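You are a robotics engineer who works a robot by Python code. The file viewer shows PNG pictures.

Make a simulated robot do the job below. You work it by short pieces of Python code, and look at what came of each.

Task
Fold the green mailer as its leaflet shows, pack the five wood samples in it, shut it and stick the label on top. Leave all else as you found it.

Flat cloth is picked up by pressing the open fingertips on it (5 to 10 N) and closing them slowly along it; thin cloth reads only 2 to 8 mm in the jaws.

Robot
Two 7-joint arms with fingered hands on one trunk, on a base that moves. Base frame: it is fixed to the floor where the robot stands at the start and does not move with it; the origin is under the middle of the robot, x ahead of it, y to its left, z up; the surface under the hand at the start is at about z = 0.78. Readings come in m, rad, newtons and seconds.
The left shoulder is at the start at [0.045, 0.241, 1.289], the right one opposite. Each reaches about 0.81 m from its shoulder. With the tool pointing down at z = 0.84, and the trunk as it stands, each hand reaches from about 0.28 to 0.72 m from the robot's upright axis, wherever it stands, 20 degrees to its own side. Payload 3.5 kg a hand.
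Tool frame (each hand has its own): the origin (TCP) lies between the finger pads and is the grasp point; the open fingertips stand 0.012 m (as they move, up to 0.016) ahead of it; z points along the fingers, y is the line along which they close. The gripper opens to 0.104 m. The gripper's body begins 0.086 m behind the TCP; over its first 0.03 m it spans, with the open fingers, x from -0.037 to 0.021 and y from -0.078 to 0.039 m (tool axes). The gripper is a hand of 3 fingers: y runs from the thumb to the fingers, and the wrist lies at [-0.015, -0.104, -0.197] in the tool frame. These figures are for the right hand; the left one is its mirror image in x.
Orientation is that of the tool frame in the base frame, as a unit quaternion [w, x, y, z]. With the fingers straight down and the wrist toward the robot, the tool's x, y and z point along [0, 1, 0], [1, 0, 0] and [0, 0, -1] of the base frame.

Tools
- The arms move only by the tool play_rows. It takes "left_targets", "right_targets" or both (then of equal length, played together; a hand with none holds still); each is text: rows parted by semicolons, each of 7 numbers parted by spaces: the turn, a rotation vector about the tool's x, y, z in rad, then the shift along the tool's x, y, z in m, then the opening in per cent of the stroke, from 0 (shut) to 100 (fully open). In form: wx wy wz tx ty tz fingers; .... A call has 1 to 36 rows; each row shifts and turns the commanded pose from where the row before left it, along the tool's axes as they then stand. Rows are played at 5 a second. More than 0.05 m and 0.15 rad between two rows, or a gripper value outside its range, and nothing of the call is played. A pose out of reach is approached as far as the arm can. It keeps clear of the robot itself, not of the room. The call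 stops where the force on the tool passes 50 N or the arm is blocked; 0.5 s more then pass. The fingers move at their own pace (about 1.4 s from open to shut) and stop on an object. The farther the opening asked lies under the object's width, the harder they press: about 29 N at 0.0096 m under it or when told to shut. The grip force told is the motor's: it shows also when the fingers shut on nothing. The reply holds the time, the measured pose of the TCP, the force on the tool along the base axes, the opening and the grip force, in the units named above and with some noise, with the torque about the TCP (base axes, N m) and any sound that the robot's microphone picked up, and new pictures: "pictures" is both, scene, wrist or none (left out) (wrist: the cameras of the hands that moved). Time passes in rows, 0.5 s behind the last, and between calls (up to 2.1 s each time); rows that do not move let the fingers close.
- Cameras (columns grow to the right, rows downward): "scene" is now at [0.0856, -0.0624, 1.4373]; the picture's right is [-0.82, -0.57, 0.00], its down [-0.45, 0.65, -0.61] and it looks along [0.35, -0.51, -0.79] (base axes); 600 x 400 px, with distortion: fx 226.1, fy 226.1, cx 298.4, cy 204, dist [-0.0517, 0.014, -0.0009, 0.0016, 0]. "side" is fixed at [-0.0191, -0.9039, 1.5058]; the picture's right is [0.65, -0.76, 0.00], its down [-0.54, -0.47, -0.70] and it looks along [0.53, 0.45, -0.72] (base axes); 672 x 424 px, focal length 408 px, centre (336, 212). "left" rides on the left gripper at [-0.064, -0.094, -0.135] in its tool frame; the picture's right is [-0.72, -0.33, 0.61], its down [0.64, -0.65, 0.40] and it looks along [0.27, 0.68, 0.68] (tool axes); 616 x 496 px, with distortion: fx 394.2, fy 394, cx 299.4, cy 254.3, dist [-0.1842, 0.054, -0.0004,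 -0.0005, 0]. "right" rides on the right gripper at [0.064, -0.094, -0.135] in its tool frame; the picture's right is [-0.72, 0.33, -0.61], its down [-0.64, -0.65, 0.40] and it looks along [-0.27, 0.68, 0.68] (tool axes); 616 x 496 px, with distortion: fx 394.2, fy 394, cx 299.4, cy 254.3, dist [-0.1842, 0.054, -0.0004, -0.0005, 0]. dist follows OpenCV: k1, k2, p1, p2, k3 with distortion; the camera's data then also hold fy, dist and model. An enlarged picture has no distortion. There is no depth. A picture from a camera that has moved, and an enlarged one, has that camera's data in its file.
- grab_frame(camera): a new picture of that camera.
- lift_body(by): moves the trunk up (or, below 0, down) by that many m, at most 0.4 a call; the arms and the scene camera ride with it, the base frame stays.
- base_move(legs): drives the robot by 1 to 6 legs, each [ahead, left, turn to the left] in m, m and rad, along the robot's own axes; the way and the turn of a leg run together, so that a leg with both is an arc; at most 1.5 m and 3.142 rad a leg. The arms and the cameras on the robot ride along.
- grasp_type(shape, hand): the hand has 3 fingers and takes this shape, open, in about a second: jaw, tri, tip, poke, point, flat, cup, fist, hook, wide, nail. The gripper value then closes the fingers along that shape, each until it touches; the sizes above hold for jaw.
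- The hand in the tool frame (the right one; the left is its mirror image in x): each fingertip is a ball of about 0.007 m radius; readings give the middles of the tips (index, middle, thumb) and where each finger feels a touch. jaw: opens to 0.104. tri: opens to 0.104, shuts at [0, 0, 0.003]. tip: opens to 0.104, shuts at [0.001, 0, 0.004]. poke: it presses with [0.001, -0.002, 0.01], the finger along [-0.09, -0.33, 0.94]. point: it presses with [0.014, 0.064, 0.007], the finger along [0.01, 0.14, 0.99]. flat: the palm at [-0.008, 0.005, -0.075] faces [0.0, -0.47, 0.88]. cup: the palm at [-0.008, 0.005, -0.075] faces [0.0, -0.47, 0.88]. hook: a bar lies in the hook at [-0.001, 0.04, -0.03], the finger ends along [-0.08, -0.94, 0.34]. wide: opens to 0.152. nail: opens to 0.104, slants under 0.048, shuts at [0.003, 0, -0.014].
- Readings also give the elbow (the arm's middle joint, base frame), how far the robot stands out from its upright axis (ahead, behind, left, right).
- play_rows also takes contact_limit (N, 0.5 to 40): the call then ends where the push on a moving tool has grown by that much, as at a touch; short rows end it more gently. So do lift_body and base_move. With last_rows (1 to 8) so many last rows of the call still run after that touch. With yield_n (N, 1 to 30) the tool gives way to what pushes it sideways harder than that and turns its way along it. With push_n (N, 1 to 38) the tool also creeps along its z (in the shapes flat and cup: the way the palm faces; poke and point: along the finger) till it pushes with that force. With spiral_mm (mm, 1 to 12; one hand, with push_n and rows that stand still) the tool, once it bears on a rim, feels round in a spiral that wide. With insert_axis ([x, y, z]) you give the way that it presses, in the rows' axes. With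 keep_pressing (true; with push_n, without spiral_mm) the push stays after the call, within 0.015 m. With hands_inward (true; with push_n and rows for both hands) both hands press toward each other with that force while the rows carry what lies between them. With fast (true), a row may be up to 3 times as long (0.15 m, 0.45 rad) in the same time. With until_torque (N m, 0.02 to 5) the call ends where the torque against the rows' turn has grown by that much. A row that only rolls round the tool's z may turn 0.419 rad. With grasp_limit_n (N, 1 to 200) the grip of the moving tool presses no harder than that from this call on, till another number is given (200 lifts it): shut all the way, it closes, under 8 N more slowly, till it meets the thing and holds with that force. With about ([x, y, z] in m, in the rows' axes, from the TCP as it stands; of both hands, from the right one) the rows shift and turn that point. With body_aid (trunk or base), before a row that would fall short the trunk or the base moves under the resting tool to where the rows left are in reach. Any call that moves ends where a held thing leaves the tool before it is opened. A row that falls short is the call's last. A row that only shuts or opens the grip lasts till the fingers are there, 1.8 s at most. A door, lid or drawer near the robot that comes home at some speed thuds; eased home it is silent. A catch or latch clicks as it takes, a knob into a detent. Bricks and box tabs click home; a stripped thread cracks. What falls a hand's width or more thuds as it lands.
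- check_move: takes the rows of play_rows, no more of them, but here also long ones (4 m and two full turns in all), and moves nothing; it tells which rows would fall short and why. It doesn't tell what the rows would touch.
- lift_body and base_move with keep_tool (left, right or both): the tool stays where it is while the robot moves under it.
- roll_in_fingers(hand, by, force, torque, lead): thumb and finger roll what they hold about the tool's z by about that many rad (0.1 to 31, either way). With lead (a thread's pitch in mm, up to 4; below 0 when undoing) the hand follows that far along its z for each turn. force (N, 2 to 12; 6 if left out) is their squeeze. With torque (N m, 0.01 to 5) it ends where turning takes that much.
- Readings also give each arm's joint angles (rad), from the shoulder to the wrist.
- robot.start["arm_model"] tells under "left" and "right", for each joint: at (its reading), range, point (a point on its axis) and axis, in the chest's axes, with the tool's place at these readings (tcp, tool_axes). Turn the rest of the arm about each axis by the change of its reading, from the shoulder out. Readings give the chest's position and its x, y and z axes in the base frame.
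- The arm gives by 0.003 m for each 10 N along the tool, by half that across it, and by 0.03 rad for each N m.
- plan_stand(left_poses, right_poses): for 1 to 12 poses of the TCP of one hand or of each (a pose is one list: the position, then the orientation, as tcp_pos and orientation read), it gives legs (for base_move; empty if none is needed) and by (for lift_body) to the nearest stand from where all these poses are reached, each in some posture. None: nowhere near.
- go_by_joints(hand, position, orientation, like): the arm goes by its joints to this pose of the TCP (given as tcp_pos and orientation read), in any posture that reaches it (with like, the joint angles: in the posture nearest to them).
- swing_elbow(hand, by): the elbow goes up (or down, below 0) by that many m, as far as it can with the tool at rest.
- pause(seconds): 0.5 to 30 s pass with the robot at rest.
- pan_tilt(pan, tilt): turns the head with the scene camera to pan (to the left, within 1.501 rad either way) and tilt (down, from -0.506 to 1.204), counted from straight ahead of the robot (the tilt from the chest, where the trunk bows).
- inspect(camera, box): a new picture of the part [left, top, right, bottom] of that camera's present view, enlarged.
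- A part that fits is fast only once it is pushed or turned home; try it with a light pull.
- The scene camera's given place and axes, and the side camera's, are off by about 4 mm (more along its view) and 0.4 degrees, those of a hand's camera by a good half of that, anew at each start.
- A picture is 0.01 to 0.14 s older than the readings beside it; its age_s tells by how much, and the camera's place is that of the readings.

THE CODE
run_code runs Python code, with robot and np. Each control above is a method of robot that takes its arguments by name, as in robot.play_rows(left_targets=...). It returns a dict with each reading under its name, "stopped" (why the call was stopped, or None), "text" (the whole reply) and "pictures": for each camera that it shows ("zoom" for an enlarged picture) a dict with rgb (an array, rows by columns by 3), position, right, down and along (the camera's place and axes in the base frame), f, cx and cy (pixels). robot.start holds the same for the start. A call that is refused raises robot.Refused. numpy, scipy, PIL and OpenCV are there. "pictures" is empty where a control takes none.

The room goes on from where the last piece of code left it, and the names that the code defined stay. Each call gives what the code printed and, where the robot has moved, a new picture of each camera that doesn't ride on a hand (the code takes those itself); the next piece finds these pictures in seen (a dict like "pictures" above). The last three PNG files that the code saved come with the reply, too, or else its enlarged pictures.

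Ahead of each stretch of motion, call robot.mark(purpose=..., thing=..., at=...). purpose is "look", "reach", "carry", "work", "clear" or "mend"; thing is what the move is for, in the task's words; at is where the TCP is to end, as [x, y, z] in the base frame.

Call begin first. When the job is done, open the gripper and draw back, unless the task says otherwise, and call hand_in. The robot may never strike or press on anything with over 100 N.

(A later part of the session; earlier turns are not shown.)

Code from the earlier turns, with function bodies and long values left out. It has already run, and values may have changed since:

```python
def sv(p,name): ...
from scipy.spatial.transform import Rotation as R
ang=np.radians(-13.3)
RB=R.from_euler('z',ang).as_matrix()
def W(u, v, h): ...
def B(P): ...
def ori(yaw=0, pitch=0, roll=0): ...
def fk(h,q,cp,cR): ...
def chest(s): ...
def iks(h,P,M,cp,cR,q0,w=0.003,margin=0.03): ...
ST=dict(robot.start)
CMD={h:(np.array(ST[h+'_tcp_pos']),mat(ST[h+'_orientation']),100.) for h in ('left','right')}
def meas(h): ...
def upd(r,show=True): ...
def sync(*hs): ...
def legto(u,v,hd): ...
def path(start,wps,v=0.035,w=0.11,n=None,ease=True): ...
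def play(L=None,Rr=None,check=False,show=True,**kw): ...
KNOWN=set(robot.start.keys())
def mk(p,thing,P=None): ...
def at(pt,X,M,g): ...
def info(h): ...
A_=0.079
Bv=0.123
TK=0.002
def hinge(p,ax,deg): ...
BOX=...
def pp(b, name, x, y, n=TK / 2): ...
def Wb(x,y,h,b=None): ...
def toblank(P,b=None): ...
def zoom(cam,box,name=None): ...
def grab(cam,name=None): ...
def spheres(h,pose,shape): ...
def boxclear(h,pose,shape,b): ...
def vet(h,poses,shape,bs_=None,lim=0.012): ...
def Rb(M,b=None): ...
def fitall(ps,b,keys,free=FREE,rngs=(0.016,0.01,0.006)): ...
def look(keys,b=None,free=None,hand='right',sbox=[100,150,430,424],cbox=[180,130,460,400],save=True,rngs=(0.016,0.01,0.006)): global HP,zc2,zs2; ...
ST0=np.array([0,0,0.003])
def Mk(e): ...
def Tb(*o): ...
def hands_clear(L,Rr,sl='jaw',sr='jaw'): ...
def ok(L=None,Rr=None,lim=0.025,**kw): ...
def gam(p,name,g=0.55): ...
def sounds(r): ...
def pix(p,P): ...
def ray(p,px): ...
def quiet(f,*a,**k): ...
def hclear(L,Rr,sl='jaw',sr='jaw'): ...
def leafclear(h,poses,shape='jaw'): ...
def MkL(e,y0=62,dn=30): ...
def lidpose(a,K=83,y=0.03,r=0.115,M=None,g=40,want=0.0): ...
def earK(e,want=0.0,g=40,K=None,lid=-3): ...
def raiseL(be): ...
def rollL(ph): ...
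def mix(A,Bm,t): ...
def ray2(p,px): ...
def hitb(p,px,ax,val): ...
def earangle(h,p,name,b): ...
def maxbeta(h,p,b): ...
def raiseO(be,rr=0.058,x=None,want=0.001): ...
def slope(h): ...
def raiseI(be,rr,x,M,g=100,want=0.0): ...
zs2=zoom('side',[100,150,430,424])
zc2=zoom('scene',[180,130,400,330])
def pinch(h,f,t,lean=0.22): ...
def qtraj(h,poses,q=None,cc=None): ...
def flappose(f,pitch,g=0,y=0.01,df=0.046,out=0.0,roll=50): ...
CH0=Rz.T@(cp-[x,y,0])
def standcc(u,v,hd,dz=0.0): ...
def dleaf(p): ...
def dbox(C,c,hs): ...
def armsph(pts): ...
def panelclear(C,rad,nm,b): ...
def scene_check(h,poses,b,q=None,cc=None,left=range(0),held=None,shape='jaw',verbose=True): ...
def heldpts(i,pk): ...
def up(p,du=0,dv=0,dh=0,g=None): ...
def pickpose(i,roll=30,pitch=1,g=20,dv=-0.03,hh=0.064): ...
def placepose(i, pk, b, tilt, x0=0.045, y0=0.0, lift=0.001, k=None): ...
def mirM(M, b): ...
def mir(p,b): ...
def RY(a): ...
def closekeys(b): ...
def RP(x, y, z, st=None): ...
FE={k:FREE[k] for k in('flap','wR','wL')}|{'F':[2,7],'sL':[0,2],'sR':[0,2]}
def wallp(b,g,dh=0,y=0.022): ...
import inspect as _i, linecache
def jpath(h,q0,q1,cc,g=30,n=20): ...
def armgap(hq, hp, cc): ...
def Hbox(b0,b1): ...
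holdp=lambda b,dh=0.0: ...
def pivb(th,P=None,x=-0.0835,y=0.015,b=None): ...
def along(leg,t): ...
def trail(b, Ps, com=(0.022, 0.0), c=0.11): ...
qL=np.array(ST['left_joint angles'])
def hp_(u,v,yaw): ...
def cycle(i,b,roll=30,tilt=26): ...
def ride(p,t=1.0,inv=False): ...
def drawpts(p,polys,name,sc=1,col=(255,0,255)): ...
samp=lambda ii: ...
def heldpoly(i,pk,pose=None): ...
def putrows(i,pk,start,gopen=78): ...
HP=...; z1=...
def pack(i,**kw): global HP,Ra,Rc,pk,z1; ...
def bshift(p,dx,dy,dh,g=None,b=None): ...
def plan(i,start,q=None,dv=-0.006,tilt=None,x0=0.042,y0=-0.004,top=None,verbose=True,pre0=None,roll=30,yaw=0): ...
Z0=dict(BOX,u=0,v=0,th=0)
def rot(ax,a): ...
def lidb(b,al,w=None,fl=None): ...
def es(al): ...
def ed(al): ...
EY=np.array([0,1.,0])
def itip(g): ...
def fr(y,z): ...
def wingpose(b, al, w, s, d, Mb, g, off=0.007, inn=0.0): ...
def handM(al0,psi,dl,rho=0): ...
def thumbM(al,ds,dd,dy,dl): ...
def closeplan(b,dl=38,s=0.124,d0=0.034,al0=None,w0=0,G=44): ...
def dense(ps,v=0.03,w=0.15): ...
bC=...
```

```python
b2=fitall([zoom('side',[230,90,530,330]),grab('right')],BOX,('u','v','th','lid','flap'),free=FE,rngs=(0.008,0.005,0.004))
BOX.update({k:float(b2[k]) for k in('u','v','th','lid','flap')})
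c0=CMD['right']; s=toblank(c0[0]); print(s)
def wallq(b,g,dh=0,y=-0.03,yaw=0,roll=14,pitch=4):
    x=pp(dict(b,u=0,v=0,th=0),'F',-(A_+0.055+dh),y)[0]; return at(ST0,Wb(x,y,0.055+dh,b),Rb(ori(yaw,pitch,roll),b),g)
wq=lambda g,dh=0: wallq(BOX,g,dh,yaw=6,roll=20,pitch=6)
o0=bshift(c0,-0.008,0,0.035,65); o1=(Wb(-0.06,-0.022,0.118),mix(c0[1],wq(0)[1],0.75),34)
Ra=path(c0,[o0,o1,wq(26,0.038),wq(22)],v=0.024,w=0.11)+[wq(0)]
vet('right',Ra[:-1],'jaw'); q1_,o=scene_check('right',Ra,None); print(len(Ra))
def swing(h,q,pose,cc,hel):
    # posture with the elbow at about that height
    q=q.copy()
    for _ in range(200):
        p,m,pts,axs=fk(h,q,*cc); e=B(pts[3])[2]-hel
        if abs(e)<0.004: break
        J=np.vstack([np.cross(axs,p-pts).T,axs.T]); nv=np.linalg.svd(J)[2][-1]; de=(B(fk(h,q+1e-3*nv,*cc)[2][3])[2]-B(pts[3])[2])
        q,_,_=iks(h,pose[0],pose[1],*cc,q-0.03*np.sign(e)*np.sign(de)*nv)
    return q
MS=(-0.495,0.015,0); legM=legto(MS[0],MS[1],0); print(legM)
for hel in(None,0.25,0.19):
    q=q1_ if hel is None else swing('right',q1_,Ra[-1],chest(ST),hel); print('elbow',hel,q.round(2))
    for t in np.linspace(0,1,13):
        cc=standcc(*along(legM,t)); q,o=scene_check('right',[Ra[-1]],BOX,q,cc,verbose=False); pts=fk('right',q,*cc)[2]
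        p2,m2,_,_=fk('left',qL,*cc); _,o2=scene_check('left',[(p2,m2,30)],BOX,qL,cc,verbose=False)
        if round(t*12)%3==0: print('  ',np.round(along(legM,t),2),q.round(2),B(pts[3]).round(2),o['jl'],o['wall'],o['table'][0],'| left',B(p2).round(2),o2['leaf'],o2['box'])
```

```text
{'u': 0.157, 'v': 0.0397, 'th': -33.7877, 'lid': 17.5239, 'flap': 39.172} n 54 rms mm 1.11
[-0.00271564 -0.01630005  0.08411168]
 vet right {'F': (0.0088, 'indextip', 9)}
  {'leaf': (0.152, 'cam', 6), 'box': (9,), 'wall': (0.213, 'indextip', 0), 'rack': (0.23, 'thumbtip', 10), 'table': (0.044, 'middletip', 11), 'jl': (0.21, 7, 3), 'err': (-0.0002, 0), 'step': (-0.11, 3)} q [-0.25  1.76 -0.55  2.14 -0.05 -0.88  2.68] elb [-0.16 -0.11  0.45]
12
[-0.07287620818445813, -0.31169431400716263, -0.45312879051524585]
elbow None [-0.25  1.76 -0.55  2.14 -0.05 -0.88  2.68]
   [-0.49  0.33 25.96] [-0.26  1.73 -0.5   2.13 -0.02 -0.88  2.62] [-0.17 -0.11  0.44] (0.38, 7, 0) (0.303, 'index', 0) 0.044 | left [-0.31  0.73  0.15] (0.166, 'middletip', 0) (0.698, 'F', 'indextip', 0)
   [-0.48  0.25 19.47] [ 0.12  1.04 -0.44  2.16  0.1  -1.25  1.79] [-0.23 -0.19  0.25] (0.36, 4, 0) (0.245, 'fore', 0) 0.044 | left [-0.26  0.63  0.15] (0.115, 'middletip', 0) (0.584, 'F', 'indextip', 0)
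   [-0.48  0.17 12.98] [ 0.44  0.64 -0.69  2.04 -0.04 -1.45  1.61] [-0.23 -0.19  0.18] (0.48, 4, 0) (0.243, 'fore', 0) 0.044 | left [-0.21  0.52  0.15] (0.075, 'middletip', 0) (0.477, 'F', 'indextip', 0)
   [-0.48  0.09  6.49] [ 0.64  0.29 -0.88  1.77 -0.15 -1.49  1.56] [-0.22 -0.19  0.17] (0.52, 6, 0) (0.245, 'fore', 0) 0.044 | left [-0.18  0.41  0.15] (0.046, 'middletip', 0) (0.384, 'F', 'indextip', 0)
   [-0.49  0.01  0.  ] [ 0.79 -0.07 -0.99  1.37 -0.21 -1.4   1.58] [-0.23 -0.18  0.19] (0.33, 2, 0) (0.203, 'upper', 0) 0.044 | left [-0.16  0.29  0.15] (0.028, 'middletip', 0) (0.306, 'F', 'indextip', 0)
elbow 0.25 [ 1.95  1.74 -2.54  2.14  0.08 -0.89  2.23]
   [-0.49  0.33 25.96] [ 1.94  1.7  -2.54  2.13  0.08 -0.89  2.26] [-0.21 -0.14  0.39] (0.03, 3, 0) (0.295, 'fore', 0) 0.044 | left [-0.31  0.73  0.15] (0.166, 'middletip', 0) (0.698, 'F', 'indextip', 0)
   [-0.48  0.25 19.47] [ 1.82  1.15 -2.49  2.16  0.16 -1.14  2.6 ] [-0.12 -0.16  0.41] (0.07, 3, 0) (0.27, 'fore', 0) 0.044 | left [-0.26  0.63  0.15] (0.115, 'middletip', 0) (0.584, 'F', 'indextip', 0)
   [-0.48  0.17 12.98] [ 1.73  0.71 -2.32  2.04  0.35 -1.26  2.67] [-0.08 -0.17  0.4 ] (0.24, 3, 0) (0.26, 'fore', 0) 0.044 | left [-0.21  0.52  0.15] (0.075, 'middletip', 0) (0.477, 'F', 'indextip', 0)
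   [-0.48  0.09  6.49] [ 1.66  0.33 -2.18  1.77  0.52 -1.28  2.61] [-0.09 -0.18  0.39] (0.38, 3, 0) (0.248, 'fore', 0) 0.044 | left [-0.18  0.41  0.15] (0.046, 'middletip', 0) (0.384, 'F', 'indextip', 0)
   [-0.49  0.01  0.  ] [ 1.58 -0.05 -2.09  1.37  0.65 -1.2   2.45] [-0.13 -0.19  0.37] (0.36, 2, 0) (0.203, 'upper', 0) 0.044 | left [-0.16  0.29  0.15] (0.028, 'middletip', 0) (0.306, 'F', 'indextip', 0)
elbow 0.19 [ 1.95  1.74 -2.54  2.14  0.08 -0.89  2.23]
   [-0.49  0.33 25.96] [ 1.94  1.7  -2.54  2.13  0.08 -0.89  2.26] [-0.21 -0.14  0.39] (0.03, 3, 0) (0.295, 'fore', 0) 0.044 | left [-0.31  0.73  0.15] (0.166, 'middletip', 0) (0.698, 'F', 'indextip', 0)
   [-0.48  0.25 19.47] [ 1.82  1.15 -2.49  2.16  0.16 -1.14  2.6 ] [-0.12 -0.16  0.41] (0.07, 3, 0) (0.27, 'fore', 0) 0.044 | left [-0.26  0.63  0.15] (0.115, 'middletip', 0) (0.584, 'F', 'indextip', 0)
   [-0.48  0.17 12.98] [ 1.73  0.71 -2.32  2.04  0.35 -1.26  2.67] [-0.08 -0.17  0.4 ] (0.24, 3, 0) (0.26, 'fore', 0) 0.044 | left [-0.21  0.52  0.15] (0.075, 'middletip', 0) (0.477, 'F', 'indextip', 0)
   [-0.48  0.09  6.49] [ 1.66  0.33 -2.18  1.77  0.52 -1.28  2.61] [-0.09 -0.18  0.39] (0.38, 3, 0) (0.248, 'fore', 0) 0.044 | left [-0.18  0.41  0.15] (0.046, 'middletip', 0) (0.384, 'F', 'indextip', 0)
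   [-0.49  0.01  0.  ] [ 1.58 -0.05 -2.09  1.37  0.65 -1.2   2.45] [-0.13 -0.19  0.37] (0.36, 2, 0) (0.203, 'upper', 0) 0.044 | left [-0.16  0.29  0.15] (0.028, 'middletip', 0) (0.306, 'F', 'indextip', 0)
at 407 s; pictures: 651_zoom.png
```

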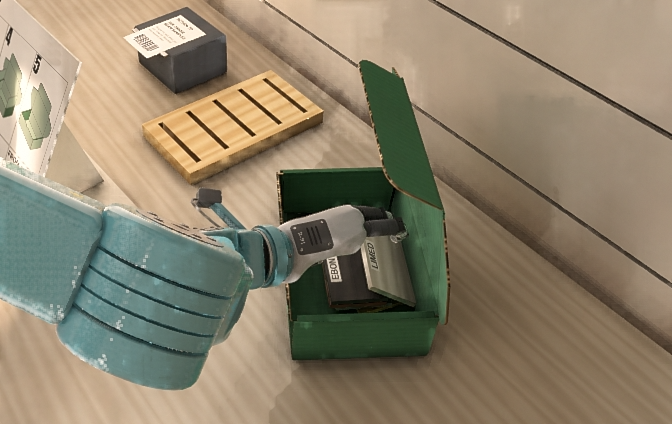

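```python
BOX.update(u=0.1535,v=0.041,th=-33.5,lid=14.5,flap=47.5)
o0=bshift(c0,-0.008,0,0.035,65); o1=(Wb(-0.06,-0.022,0.118),mix(c0[1],wq(0)[1],0.75),34)
Ra=path(c0,[o0,o1,wq(26,0.038),wq(22)],v=0.024,w=0.11)+[wq(0)]
MS=(-0.535,0.025,0); legM=legto(MS[0],MS[1],0); qR=np.array(ST['right_joint angles'])
for hel in(0.24,0.19):
    q=swing('right',qR,c0,chest(ST),hel); print('elbow',hel,q.round(2)); scene_check('right',[c0],BOX,q); q,o=scene_check('right',Ra,None,q)
    qp=q
    for t in np.linspace(0,1,13):
        cc=standcc(*along(legM,t)); q,o=scene_check('right',[Ra[-1]],BOX,q,cc,verbose=False); pts=fk('right',q,*cc)[2]
        p2,m2,_,_=fk('left',qL,*cc); _,o2=scene_check('left',[(p2,m2,30)],BOX,qL,cc,verbose=False)
        if round(t*12)%3==0 or t<0.2: print('  ',np.round(along(legM,t),2),q.round(2),'dq',np.abs(q-qp).max().round(2),B(pts[3]).round(2),o['jl'],o['wall'],'| left',o2['leaf'])
        qp=q
```

```text
elbow 0.24 [-0.45  0.87  0.23  1.95 -0.4  -0.77  1.91]
  {'leaf': (0.186, 'cam', 0), 'box': (0.021, 'F', 'thumb', 0), 'wall': (0.212, 'indextip', 0), 'rack': (0.235, 'cam', 0), 'table': (0.05, 'thumbtip', 0), 'jl': (0.57, 4, 0), 'err': (-0.0001, 0), 'step': (0,)} q [-0.45  0.87  0.23  1.95 -0.4  -0.77  1.91] elb [-0.29 -0.1   0.24]
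  {'leaf': (0.151, 'cam', 6), 'box': (9,), 'wall': (0.213, 'indextip', 0), 'rack': (0.23, 'thumbtip', 9), 'table': (0.044, 'middletip', 11), 'jl': (0.26, 4, 6), 'err': (-0.0002, 0), 'step': (-0.17, 3)} q [-0.72  1.09  0.36  2.16  0.18 -0.93  1.79] elb [-0.28 -0.13  0.31]
   [-0.49  0.33 25.96] [-0.68  1.11  0.32  2.14  0.18 -0.94  1.8 ] dq 0.04 [-0.28 -0.14  0.31] (0.37, 4, 0) (0.294, 'fore', 0) | left (0.166, 'middletip', 0)
   [-0.49  0.31 23.8 ] [-0.41  1.18  0.03  2.16  0.15 -1.04  1.87] dq 0.29 [-0.25 -0.16  0.31] (0.36, 4, 0) (0.271, 'fore', 0) | left (0.151, 'middletip', 0)
   [-0.49  0.28 21.64] [-0.1   1.12 -0.24  2.15  0.14 -1.14  1.82] dq 0.31 [-0.25 -0.17  0.28] (0.36, 4, 0) (0.257, 'fore', 0) | left (0.137, 'middletip', 0)
   [-0.49  0.25 19.47] [ 0.1   0.99 -0.38  2.14  0.11 -1.24  1.72] dq 0.2 [-0.25 -0.18  0.24] (0.38, 4, 0) (0.252, 'fore', 0) | left (0.124, 'middletip', 0)
   [-0.5   0.18 12.98] [ 0.45  0.61 -0.65  1.98 -0.02 -1.41  1.55] dq 0.12 [-0.24 -0.18  0.18] (0.53, 4, 0) (0.253, 'fore', 0) | left (0.093, 'middletip', 0)
   [-0.51  0.1   6.49] [ 0.67  0.26 -0.83  1.68 -0.12 -1.42  1.51] dq 0.11 [-0.25 -0.17  0.17] (0.58, 6, 0) (0.257, 'fore', 0) | left (0.072, 'middletip', 0)
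   [-0.53  0.03  0.  ] [ 0.85 -0.09 -0.93  1.22 -0.18 -1.3   1.54] dq 0.18 [-0.26 -0.17  0.2 ] (0.31, 2, 0) (0.213, 'upper', 0) | left (0.063, 'middletip', 0)
elbow 0.19 [-0.35  0.63  0.36  1.94 -0.27 -0.67  1.52]
  {'leaf': (0.186, 'cam', 0), 'box': (0.021, 'F', 'thumb', 0), 'wall': (0.212, 'indextip', 0), 'rack': (0.235, 'cam', 0), 'table': (0.05, 'thumbtip', 0), 'jl': (0.57, 4, 0), 'err': (-0.0001, 0), 'step': (0,)} q [-0.35  0.63  0.36  1.94 -0.27 -0.67  1.52] elb [-0.32 -0.06  0.19]
  {'leaf': (0.151, 'cam', 6), 'box': (9,), 'wall': (0.213, 'indextip', 0), 'rack': (0.23, 'thumbtip', 9), 'table': (0.044, 'middletip', 11), 'jl': (0.26, 4, 6), 'err': (-0.0001, 0), 'step': (-0.15, 3)} q [-0.55  0.84  0.39  2.16  0.24 -0.99  1.43] elb [-0.31 -0.11  0.25]
   [-0.49  0.33 25.96] [-0.51  0.85  0.36  2.14  0.24 -1.    1.44] dq 0.03 [-0.31 -0.11  0.25] (0.37, 4, 0) (0.306, 'index', 0) | left (0.166, 'middletip', 0)
   [-0.49  0.31 23.8 ] [-0.34  0.86  0.18  2.16  0.18 -1.09  1.47] dq 0.18 [-0.3  -0.13  0.23] (0.36, 4, 0) (0.303, 'fore', 0) | left (0.151, 'middletip', 0)
   [-0.49  0.28 21.64] [-0.16  0.84 -0.01  2.15  0.13 -1.18  1.48] dq 0.18 [-0.29 -0.14  0.22] (0.36, 4, 0) (0.29, 'fore', 0) | left (0.137, 'middletip', 0)
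   [-0.49  0.25 19.47] [ 0.01  0.77 -0.16  2.13  0.08 -1.26  1.46] dq 0.17 [-0.28 -0.15  0.2 ] (0.38, 4, 0) (0.282, 'fore', 0) | left (0.124, 'middletip', 0)
   [-0.5   0.18 12.98] [ 0.36  0.48 -0.49  1.98 -0.09 -1.4   1.39] dq 0.1 [-0.27 -0.15  0.16] (0.53, 4, 0) (0.279, 'fore', 0) | left (0.093, 'middletip', 0)
   [-0.51  0.1   6.49] [ 0.59  0.18 -0.69  1.68 -0.21 -1.4   1.38] dq 0.11 [-0.27 -0.15  0.16] (0.58, 2, 0) (0.278, 'fore', 0) | left (0.072, 'middletip', 0)
   [-0.53  0.03  0.  ] [ 0.78 -0.15 -0.81  1.22 -0.28 -1.28  1.44] dq 0.18 [-0.28 -0.15  0.2 ] (0.25, 2, 0) (0.213, 'upper', 0) | left (0.063, 'middletip', 0)
at 407 s; pictures: none, as the robot has not moved
```

```python
mk('reach','green mailer',Ra[-1][0]); r=upd(robot.swing_elbow(hand='right',by=-0.19)); print(ST['right_joint angles'],[l for l in r['text'].split('\n') if l.split(':')[0] not in KNOWN])
print(np.linalg.norm(meas('right')[0]-c0[0]).round(4)); sync('right'); c0=CMD['right']
Ra=path(c0,[o0,o1,wq(26,0.038),wq(22)],v=0.024,w=0.11)+[wq(0)]
if not r['stopped'] and B(ST['right_elbow'])[2]<0.27 and ok(None,Ra):
    r=play(None,Ra,grasp_limit_n=22); sounds(r); info('right'); print(ST['right_joint angles'])
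    b2=look(('u','v','th','lid','flap'),free=FE,hand='right',cbox=[380,110,600,290],sbox=[230,90,530,330],rngs=(0.012,0.006,0.004))
```

```text
t 408.7 stopped: None
left B [-0.3084  0.7378  0.1496] F [-0.1 -0.   0.6] w 0.029 gf 0.1 elb [-0.78  0.72  0.3 ]
right B [0.1453 0.0275 0.0835] F [0.4 0.4 0. ] w 0.0855 gf 0.1 elb [-0.32 -0.06  0.19]
[-0.346, 0.635, 0.356, 1.939, -0.274, -0.674, 1.527] []
0.0008
right sim err 0.000 leaf (0.152, 'cam', 6) wall (0.25, 'tcp', 0) table (0.122, 'wrist', 0) jlim (0.26, 4, 6) elbow [-0.31 -0.11  0.25] q [-0.55  0.84  0.38  2.16  0.24 -0.99  1.44]
12 rows: every row is in reach 
t 412.7 stopped: None
left B [-0.3084  0.7377  0.1496] F [-0.4  0.7 -0.2] w 0.029 gf 0.1 elb [-0.78  0.72  0.3 ]
right B [0.068  0.0617 0.057 ] F [ 0.8  0.2 -0.4] w 0.0012 gf 21.7 elb [-0.32 -0.1   0.25]
>> ['right_touch: [[0.007, 0.0022, 0.0025], [-0.009, -0.0006, 0.0046], [0.0004, -0.0029, 0.002]]', "right joints allow a turn about the tool's z of: [1.222, -5.76]"]
[]
tips [[0.0776, 0.0641, 0.0568], [0.0685, 0.0513, 0.0503], [0.0626, 0.0665, 0.0551]] tool [[0.0058, 0.0073, 0.0032], [-0.0109, 0.0045, 0.0037], [0.0012, -0.0072, 0.0016]] T [-0.02 -0.05  0.  ]
[-0.538, 0.826, 0.386, 2.152, 0.241, -0.995, 1.422]
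{'u': 0.1516, 'v': 0.0415, 'th': -33.8789, 'lid': 13.9373, 'flap': 49.0578} n 94 rms mm 1.08
at 413 s; pictures: scene, side, a.png, b.png, c.png
```

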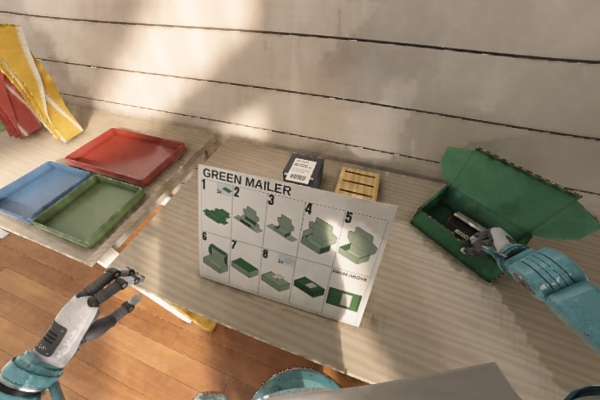

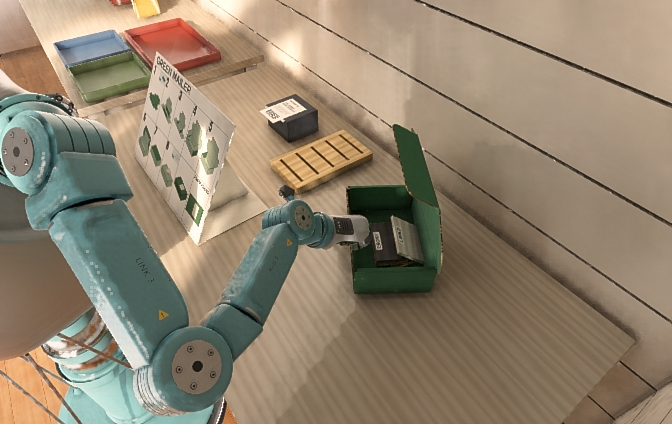

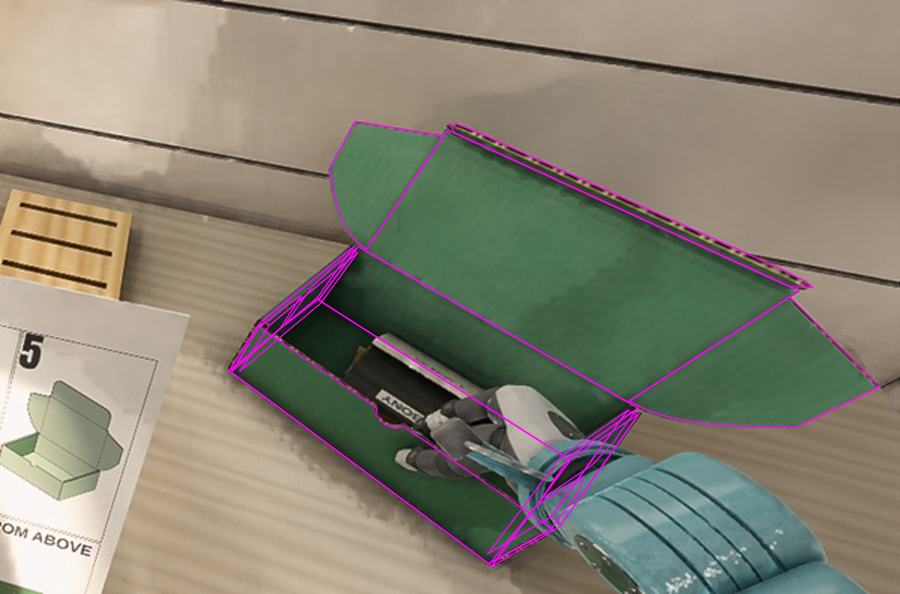

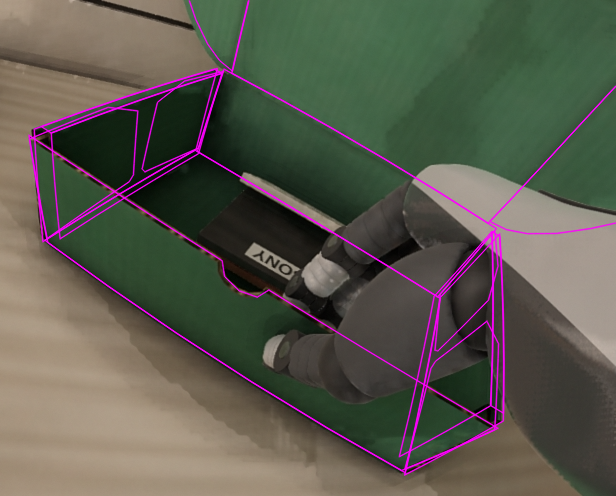

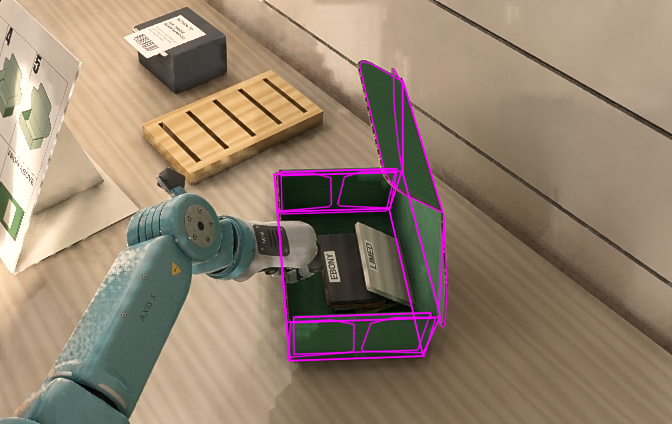

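```python
BOX.update(u=0.152,v=0.0413,th=-33.8,lid=14.2,flap=48)
LZ1=zoom('scene',[262,135,346,200]); LZ2=zoom('side',[250,85,340,150]); sv(LZ1,'a.png'); sv(LZ2,'b.png')
G3=CMD['right']; bG=dict(BOX)
mk('carry','green mailer',G3[0]); r=upd(robot.base_move(legs=[legto(MS[0],MS[1],0)],keep_tool='right')); print([l for l in r['text'].split('\n') if l.split(':')[0] not in KNOWN],ST['right_joint angles'])
x,y,th=ST['robot x, y, heading']; print(B([x,y,0]),np.degrees(th-ang))
```

```text
t 419.5 stopped: None
left B [-0.1928  0.3128  0.1485] F [ 0.3 -0.1  0.9] w 0.029 gf 0.1 elb [-0.62  0.5   0.3 ]
right B [0.0672 0.0669 0.0581] F [ 0.6 -0.6  0.4] w 0.0001 gf 22.1 elb [-0.27 -0.15  0.19]
['right_touch: [[0.0062, 0.0013, 0.0038], [-0.0133, 0.0004, 0.0038], [-0.0012, -0.0019, 0.002]]'] [0.756, -0.148, -0.784, 1.26, -0.304, -1.293, 1.419]
[-0.53281394  0.02705185 -0.78      ] 0.5803369480957254
at 420 s; pictures: scene, side, a.png, b.png
```

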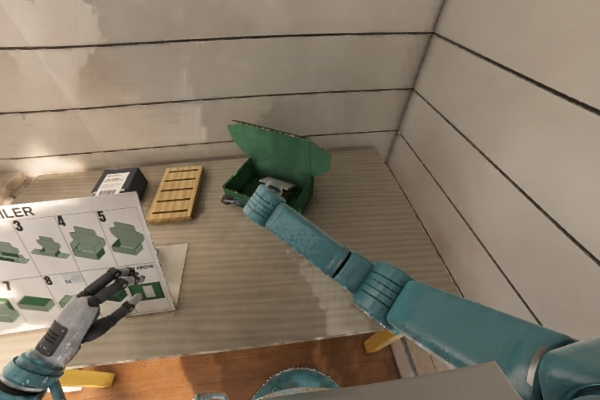

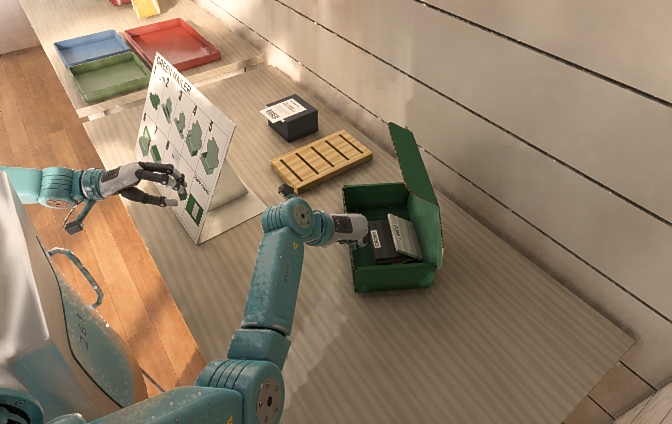

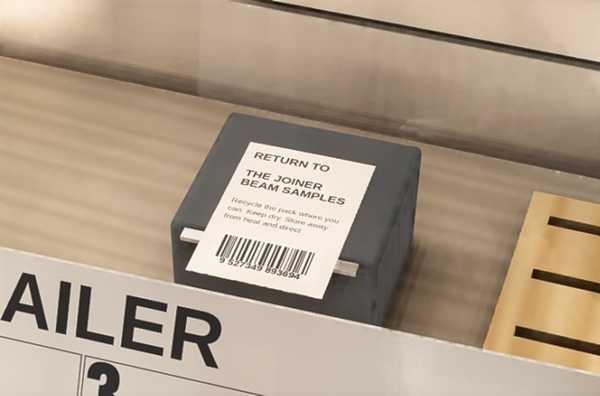

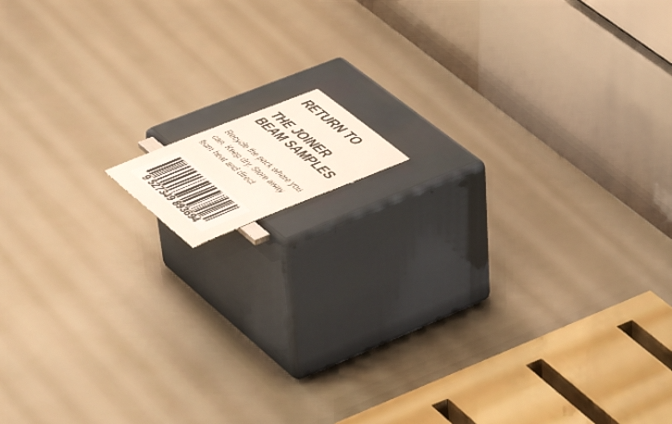

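```python
sync('left','right'); CS=(-0.755,0.018,0)
mk('carry','green mailer',CMD['right'][0]+RB@[-0.222,-0.015,0]); r=upd(robot.base_move(legs=[legto(CS[0],CS[1],0)])); print([l for l in r['text'].split('\n') if l.split(':')[0] not in KNOWN],ST['right_joint angles'])
x,y,th=ST['robot x, y, heading']; print(B([x,y,0]),np.degrees(th-ang)); sync('left','right')
b2=look(('u','v','th','lid','flap'),b=pivb(-21,x=-0.083,y=-0.03),free=FE,hand='right',cbox=[200,90,420,270],sbox=[180,130,480,370],rngs=(0.02,0.012,0.006,0.004))
```

```text
t 421.1 stopped: None
left B [-0.419   0.3001  0.1494] F [-0.7 -0.8 -0.6] w 0.0293 gf 0.1 elb [-0.84  0.49  0.3 ]
right B [-0.159   0.0512  0.0577] F [-0.7 -0.3 -0.5] w 0.0001 gf 21.8 elb [-0.51 -0.16  0.19]
['right_touch: [[0.0071, 0.001, 0.0029], [-0.0128, 0.0014, 0.0042], [-0.0008, -0.0026, 0.002]]'] [0.754, -0.148, -0.784, 1.258, -0.304, -1.29, 1.419]
[-0.75806527  0.01840082 -0.78      ] 0.1792664915041488
{'u': -0.0755, 'v': 0.0374, 'th': -26.9844, 'lid': 16.1836, 'flap': 37.8667} n 91 rms mm 1.29
at 421 s; pictures: scene, side, a.png, b.png, c.png
```

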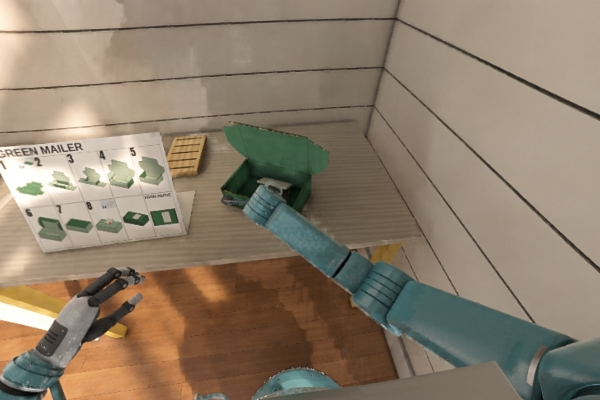

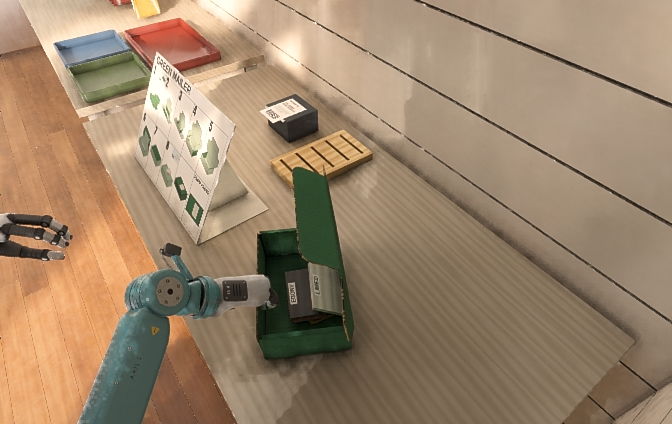

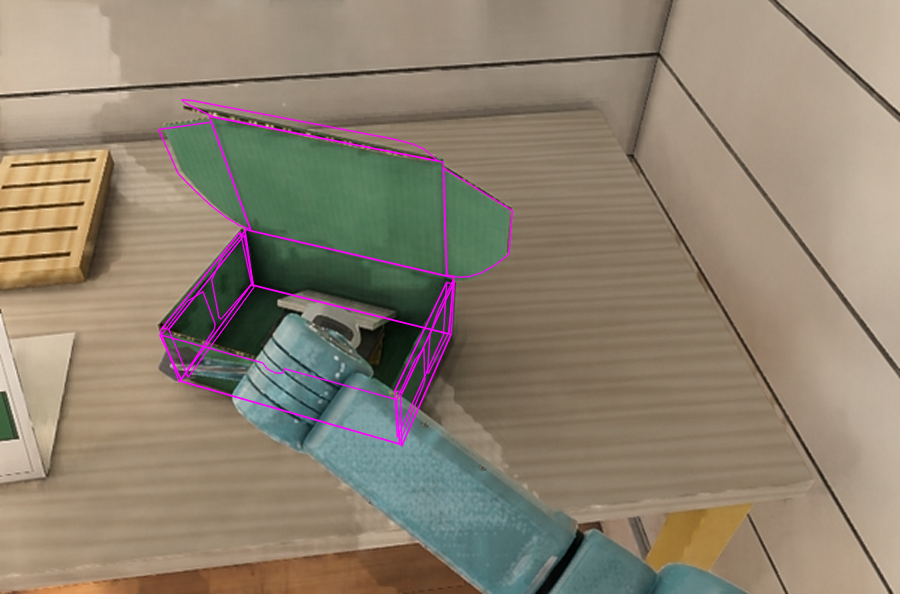

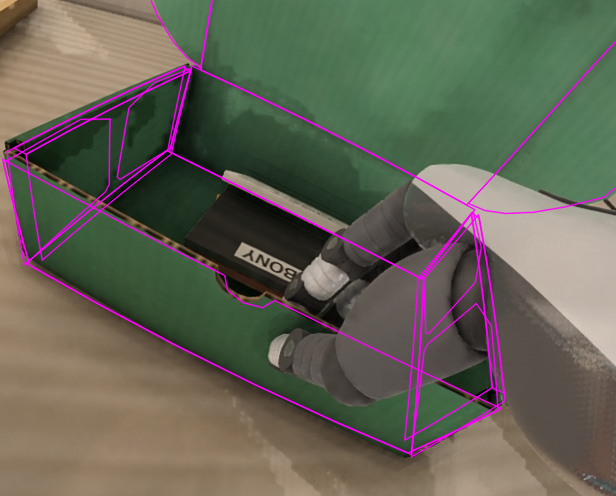

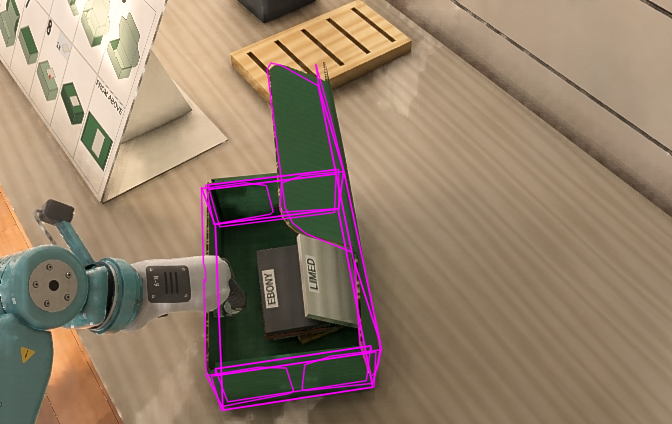

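```python
b2=fitall([zs2,zc2,HP],dict(b2,th=-30,lid=14,flap=48),('u','v','th'),free=FE,rngs=(0.008,0.005,0.004)); BOX.update({k:float(b2[k]) for k in('u','v','th')}); print(toblank(meas('right')[0]))
G1=CMD['right']; hh=B(G1[0])[2]-0.001; yaw0=np.degrees(np.arctan2(*(RB.T@G1[1][:,1])[[1,0]])); print(yaw0)
def hp_(u,v,yaw): return (W(u,v,hh),RB@R.from_euler('z',yaw-yaw0,degrees=True).as_matrix()@RB.T@G1[1],0)
Rq=path(G1,[hp_(-0.222,0.028,-10),hp_(-0.266,-0.014,3)],v=0.017,w=0.07); tr=trail(BOX,[G1[0]]+[p[0] for p in Rq]); print(len(Rq),[round(t['th']) for t in tr])
q,o=scene_check('right',Rq,None)
if ok(None,Rq):
    mk('carry','green mailer',Rq[-1][0]); r=play(None,Rq); sounds(r); info('right')
    b2=look(('u','v','th','lid','flap'),b=pivb(-3,x=-0.083,y=-0.03),free=FE,hand='right',cbox=[190,110,400,280],sbox=[150,160,450,400],rngs=(0.02,0.012,0.006,0.004))
```

```text
{'u': -0.0747, 'v': 0.0394, 'th': -28.6473} n 81 rms mm 0.8
[-0.07963573 -0.030082    0.0577    ]
-27.970983850842202
12 [-29, -28, -27, -26, -24, -23, -21, -20, -17, -15, -12, -10, -10]
  {'leaf': (0.221, 'cam', 0), 'box': (9,), 'wall': (0.124, 'fore', 11), 'rack': (0.339, 'indextip', 0), 'table': (0.042, 'middletip', 5), 'jl': (0.26, 2, 0), 'err': (0,), 'step': (-0.08, 2)} q [ 0.53  0.35 -0.8   1.9   0.19 -1.16  0.97] elb [-0.56 -0.31  0.16]
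right sim err 0.000 leaf (0.214, 'cam', 0) wall (0.12, 'upper', 11) table (0.142, 'wrist', 3) jlim (0.26, 2, 0) elbow [-0.56 -0.31  0.16] q [ 0.53  0.35 -0.8   1.9   0.19 -1.16  0.97]
12 rows: every row is in reach 
t 423.7 stopped: None
left B [-0.4178  0.3008  0.1493] F [ 0.1  0.6 -0.2] w 0.0293 gf 0.0 elb [-0.85  0.49  0.3 ]
right B [-0.2654 -0.012   0.0565] F [1.6 2.1 1. ] w 0.0008 gf 21.9 elb [-0.55 -0.32  0.17]
>> ['right_touch: [[0.0057, 0.0026, 0.003], [-0.0098, -0.0001, 0.0042], [-0.0003, -0.0019, 0.0015]]', "right joints allow a turn about the tool's z of: [1.396, -0.873]"]
[]
tips [[-0.2594, -0.0064, 0.0562], [-0.2596, -0.0209, 0.0499], [-0.2726, -0.0118, 0.0539]] tool [[0.0046, 0.0062, 0.0027], [-0.0111, 0.0046, 0.0035], [-0.0001, -0.0074, 0.0019]] T [-0.01 -0.03  0.01]
{'u': -0.1817, 'v': 0.0131, 'th': -3.7759, 'lid': 15.2083, 'flap': 47.6143} n 105 rms mm 0.81
at 424 s; pictures: scene, side, a.png, b.png, c.png
```

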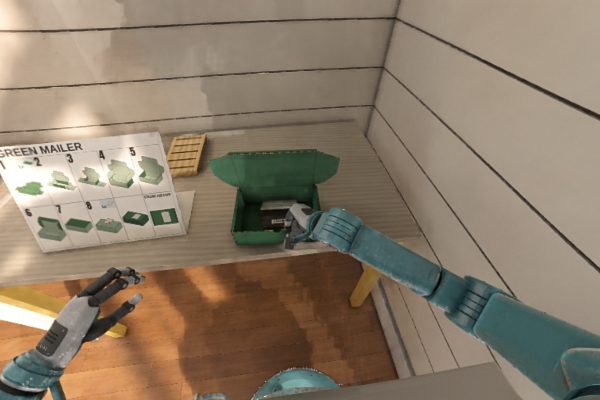

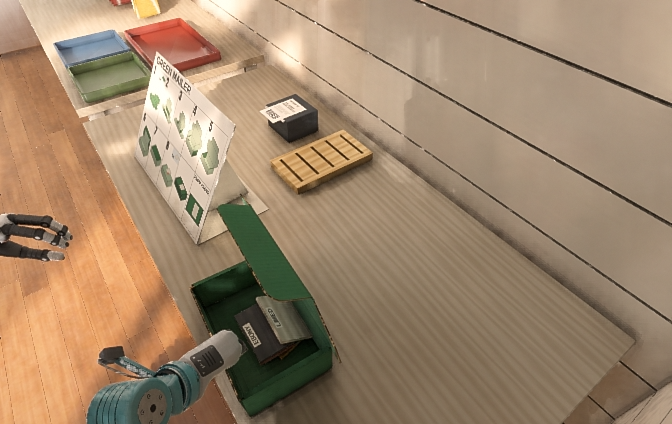

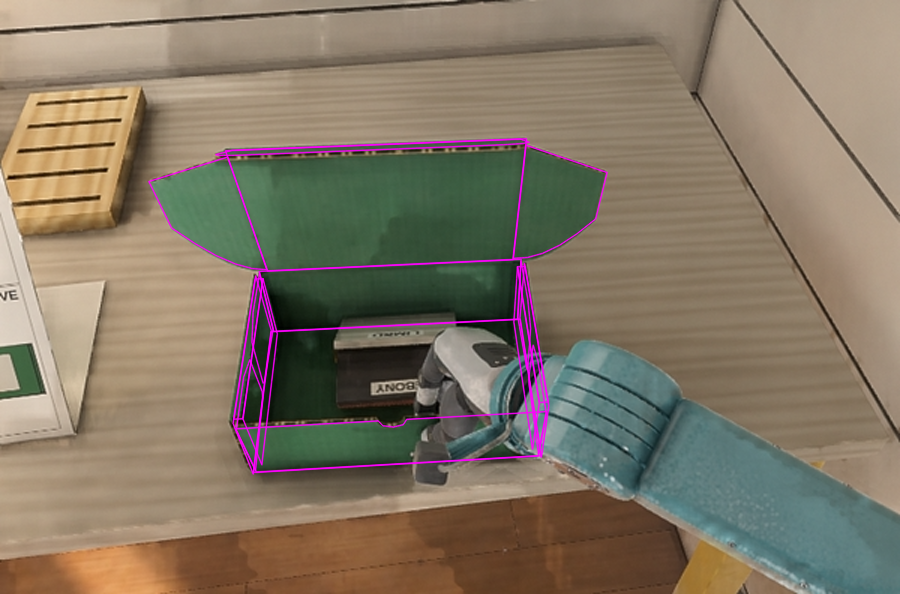

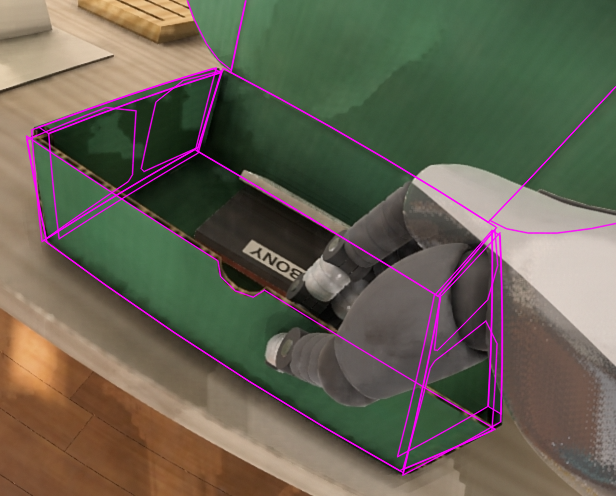

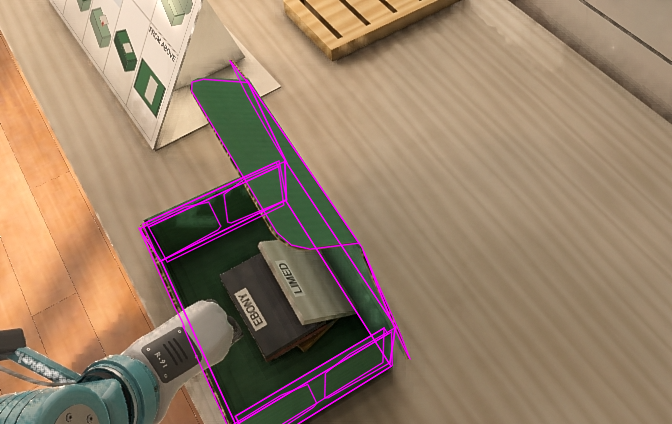

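```python
BOX.update({k:float(b2[k]) for k in('u','v','th','lid','flap')})
def closeplan(b,dl=38,s=0.124,d0=0.034,al0=None,w0=0,G=44,lead=12):
    al0=al0 or 180-b['K']-b['lid']; K=[]
    def add(nm,al,w,d,Mb,g,fl=None,**k): K.append((nm,wingpose(b,al,w,s,d,Mb,g,**k),lidb(b,al,w,fl)))
    add('pinch',al0,w0,d0,handM(al0,w0*0.7+lead,dl),0,off=0.0055)
    for w,psi in((24,32),(50,45),(74,52)): add('f%d'%w,al0,w,d0-0.007*np.radians(w-psi+lead),handM(al0,psi,dl),0,off=0.0055)
    for w,psi,g in((86,42,22),(100,18,G),(104,-3,G)): add('o%d'%w,al0,w,d0-0.007*np.radians(w-psi+lead),handM(al0,psi,dl),g)
    d1=d0-0.007*np.radians(107+lead)
    for al,rho in((62,15),(44,32),(28,47)): add('l%d'%al,al,104,d1,handM(al0,-3,dl,rho),G)
    add('t0',28,104,d1,thumbM(28,0.054,-0.018,-0.021,dl),G)
    add('t1',28,104,d1+0.002,thumbM(28,0.049,0.010,-0.034,dl),G,fl=70)
    add('t2',28,104,d1+0.003,thumbM(28,0.034,0.024,-0.044,dl+5),G,fl=94)
    add('t3',22,104,d1+0.003,thumbM(22,0.034,0.021,-0.046,dl+10),G,fl=94)
    return K
def both(b,**k):
    KL=closeplan(b,w0=b['wL'],**k); KR=[(n,mir(p,b),bb) for n,p,bb in closeplan(b,w0=b['wR'],**k)]; return KL,KR
def retract(p,d,g): return (p[0]-p[1][:,2]*d,p[1],g)
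KL,KR=both(BOX,d0=0.036)
def prewing(h,b):
    w0=b['wL' if h=='left' else 'wR']; al0=180-b['K']-b['lid']; z0=lidb(dict(b,u=0,v=0,th=0),al0,w0)
    mkp=lambda s,d,n,psi,g: at(ST0,Wb(*pp(z0,'wL',0.155+s,0.113+d,n),b),Rb(RB@handM(al0,psi,38),b),g)
    o=[mkp(0.140,0.088,0.045,36,36),mkp(0.136,0.070,0.006,26,36)]
    return o if h=='left' else [mir(p,b) for p in o]
c0=CMD['right']; rel=[(c0[0],c0[1],24)]
pR=prewing('right',BOX); pL=prewing('left',BOX)
Ra=rel+path(rel[-1],[bshift(rel[-1],-0.002,-0.003,0.042),(Wb(-0.075,-0.12,0.15),mix(c0[1],pR[0][1],0.5),30)]+pR,v=0.03,w=0.12)
La=path(CMD['left'],pL,n=len(Ra))
for h,X,K in(('left',La,KL),('right',Ra,KR)):
    print(h,len(X)); vet(h,X[1:],'jaw',lim=0.02); q,o=scene_check(h,X,None); q,o=scene_check(h,dense([X[-1],up(K[0][1],g=30)]),BOX,q)
    for a,c in((0,4),(3,7),(6,10),(9,14)): q,o=scene_check(h,dense([k[1] for k in K[a:c]],w=0.08),None,q)
hands_clear([k[1] for k in KL],[k[1] for k in KR]); print(ok(La,Ra))
```

```text
left 16
 vet left {'wL': (0.0174, 'middletip', 13)}
  {'leaf': (0.05, 'middle', 15), 'box': (9,), 'wall': (0.482, 'index', 15), 'rack': (0.26, 'middletip', 15), 'table': (0.159, 'thumbtip', 4), 'jl': (0.22, 4, 3), 'err': (-0.0001, 0), 'step': (-0.15, 5)} q [ 0.59  0.34 -0.16  1.71  0.63 -0.9   0.9 ] elb [-0.54  0.36  0.17]
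  {'leaf': (0.05, 'middle', 0), 'box': (0.009, 'wL', 'middletip', 1), 'wall': (0.472, 'middle', 2), 'rack': (0.259, 'middle', 1), 'table': (0.181, 'middletip', 2), 'jl': (0.74, 2, 0), 'err': (0,), 'step': (-0.17, 1)} q [ 0.71  0.39 -0.28  1.51  0.97 -0.85  0.58] elb [-0.51  0.37  0.2 ]
  {'leaf': (0.059, 'palmtip', 0), 'box': (9,), 'wall': (0.478, 'middle', 0), 'rack': (0.262, 'middle', 0), 'table': (0.172, 'middletip', 9), 'jl': (0.27, 2, 9), 'err': (0,), 'step': (-0.16, 9)} q [ 0.36 -0.13 -0.19  1.93 -0.32 -0.96  1.34] elb [-0.59  0.21  0.13]
  {'leaf': (0.099, 'palmtip', 12), 'box': (9,), 'wall': (0.511, 'middle', 12), 'rack': (0.295, 'middle', 12), 'table': (0.172, 'middletip', 0), 'jl': (0.27, 2, 0), 'err': (0,), 'step': (-0.15, 9)} q [ 0.72  0.5  -0.4   1.56  1.27 -0.89  0.38] elb [-0.52  0.39  0.21]
  {'leaf': (0.095, 'palmtip', 11), 'box': (9,), 'wall': (0.511, 'middle', 0), 'rack': (0.294, 'palmtip', 11), 'table': (0.096, 'middletip', 11), 'jl': (0.59, 6, 11), 'err': (0,), 'step': (-0.09, 1)} q [ 0.84  0.51 -0.54  1.39  1.37 -1.42  0.88] elb [-0.49  0.39  0.23]
  {'leaf': (0.095, 'palmtip', 0), 'box': (9,), 'wall': (0.539, 'cam', 20), 'rack': (0.294, 'palmtip', 0), 'table': (0.08, 'middletip', 20), 'jl': (0.42, 4, 15), 'err': (0,), 'step': (-0.13, 14)} q [ 0.4   0.34 -0.8   2.03 -0.4  -1.38  1.88] elb [-0.59  0.34  0.14]
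right 16
 vet right {'F': (0.009, 'thumbtip', 1), 'wR': (0.0156, 'middletip', 13)}
  {'leaf': (0.308, 'indextip', 0), 'box': (9,), 'wall': (0.032, 'fore', 10), 'rack': (0.446, 'index', 0), 'table': (0.044, 'middletip', 0), 'jl': (0.24, 4, 8), 'err': (-0.0001, 1), 'step': (-0.14, 13)} q [ 0.56  0.64 -0.43  1.92  0.38 -0.82  1.49] elb [-0.57 -0.39  0.2 ]
  {'leaf': (0.429, 'thumbtip', 2), 'box': (0.011, 'wR', 'middletip', 1), 'wall': (0.037, 'fore', 0), 'rack': (0.515, 'indextip', 2), 'table': (0.18, 'middletip', 2), 'jl': (0.59, 4, 0), 'err': (0,), 'step': (-0.08, 2)} q [ 0.66  0.64 -0.54  1.78  0.53 -0.7   1.35] elb [-0.55 -0.39  0.21]
  {'leaf': (0.405, 'thumbtip', 8), 'box': (9,), 'wall': (0.041, 'fore', 0), 'rack': (0.5, 'thumbtip', 8), 'table': (0.172, 'middletip', 8), 'jl': (0.53, 4, 6), 'err': (0,), 'step': (-0.14, 1)} q [ 0.42  0.13 -0.47  1.98 -0.47 -1.17  1.81] elb [-0.58 -0.25  0.14]
  {'leaf': (0.388, 'thumbtip', 3), 'box': (9,), 'wall': (0.003, 'fore', 12), 'rack': (0.492, 'indextip', 9), 'table': (0.172, 'middletip', 0), 'jl': (0.49, 4, 3), 'err': (-0.0001, 11), 'step': (-0.23, 12)} q [ 0.85  0.81 -0.84  1.74  1.15 -0.52  0.87] elb [-0.53 -0.43  0.26]
  {'leaf': (0.401, 'indextip', 0), 'box': (9,), 'wall': (-0.005, 'fore', 4), 'rack': (0.493, 'indextip', 0), 'table': (0.096, 'middletip', 11), 'jl': (0.72, 4, 3), 'err': (-0.0001, 0), 'step': (-0.06, 1)} q [ 0.94  0.77 -0.91  1.58  1.55 -1.08  1.1 ] elb [-0.51 -0.41  0.27]
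  {'leaf': (0.363, 'thumbtip', 20), 'box': (9,), 'wall': (0.001, 'fore', 5), 'rack': (0.498, 'thumbtip', 20), 'table': (0.08, 'middletip', 20), 'jl': (0.35, 6, 20), 'err': (0,), 'step': (-0.14, 3)} q [ 0.72  0.46 -1.21  2.02 -0.31 -1.66  2.29] elb [-0.53 -0.33  0.19]
 hands (0.033, 'cam', 'cam', 13)
left sim err 0.000 leaf (0.055, 'palm', 15) wall (0.507, 'palm', 15) table (0.202, 'fore', 15) jlim (0.22, 4, 3) elbow [-0.54  0.36  0.17] q [ 0.59  0.34 -0.16  1.71  0.63 -0.9   0.9 ]
right sim err 0.000 leaf (0.318, 'tcp', 0) wall (0.028, 'upper', 10) table (0.151, 'wrist', 0) jlim (0.24, 4, 8) elbow [-0.57 -0.39  0.2 ] q [ 0.56  0.64 -0.43  1.92  0.38 -0.82  1.49]
16 rows: every row is in reach 
True
at 424 s; pictures: scene, side
```

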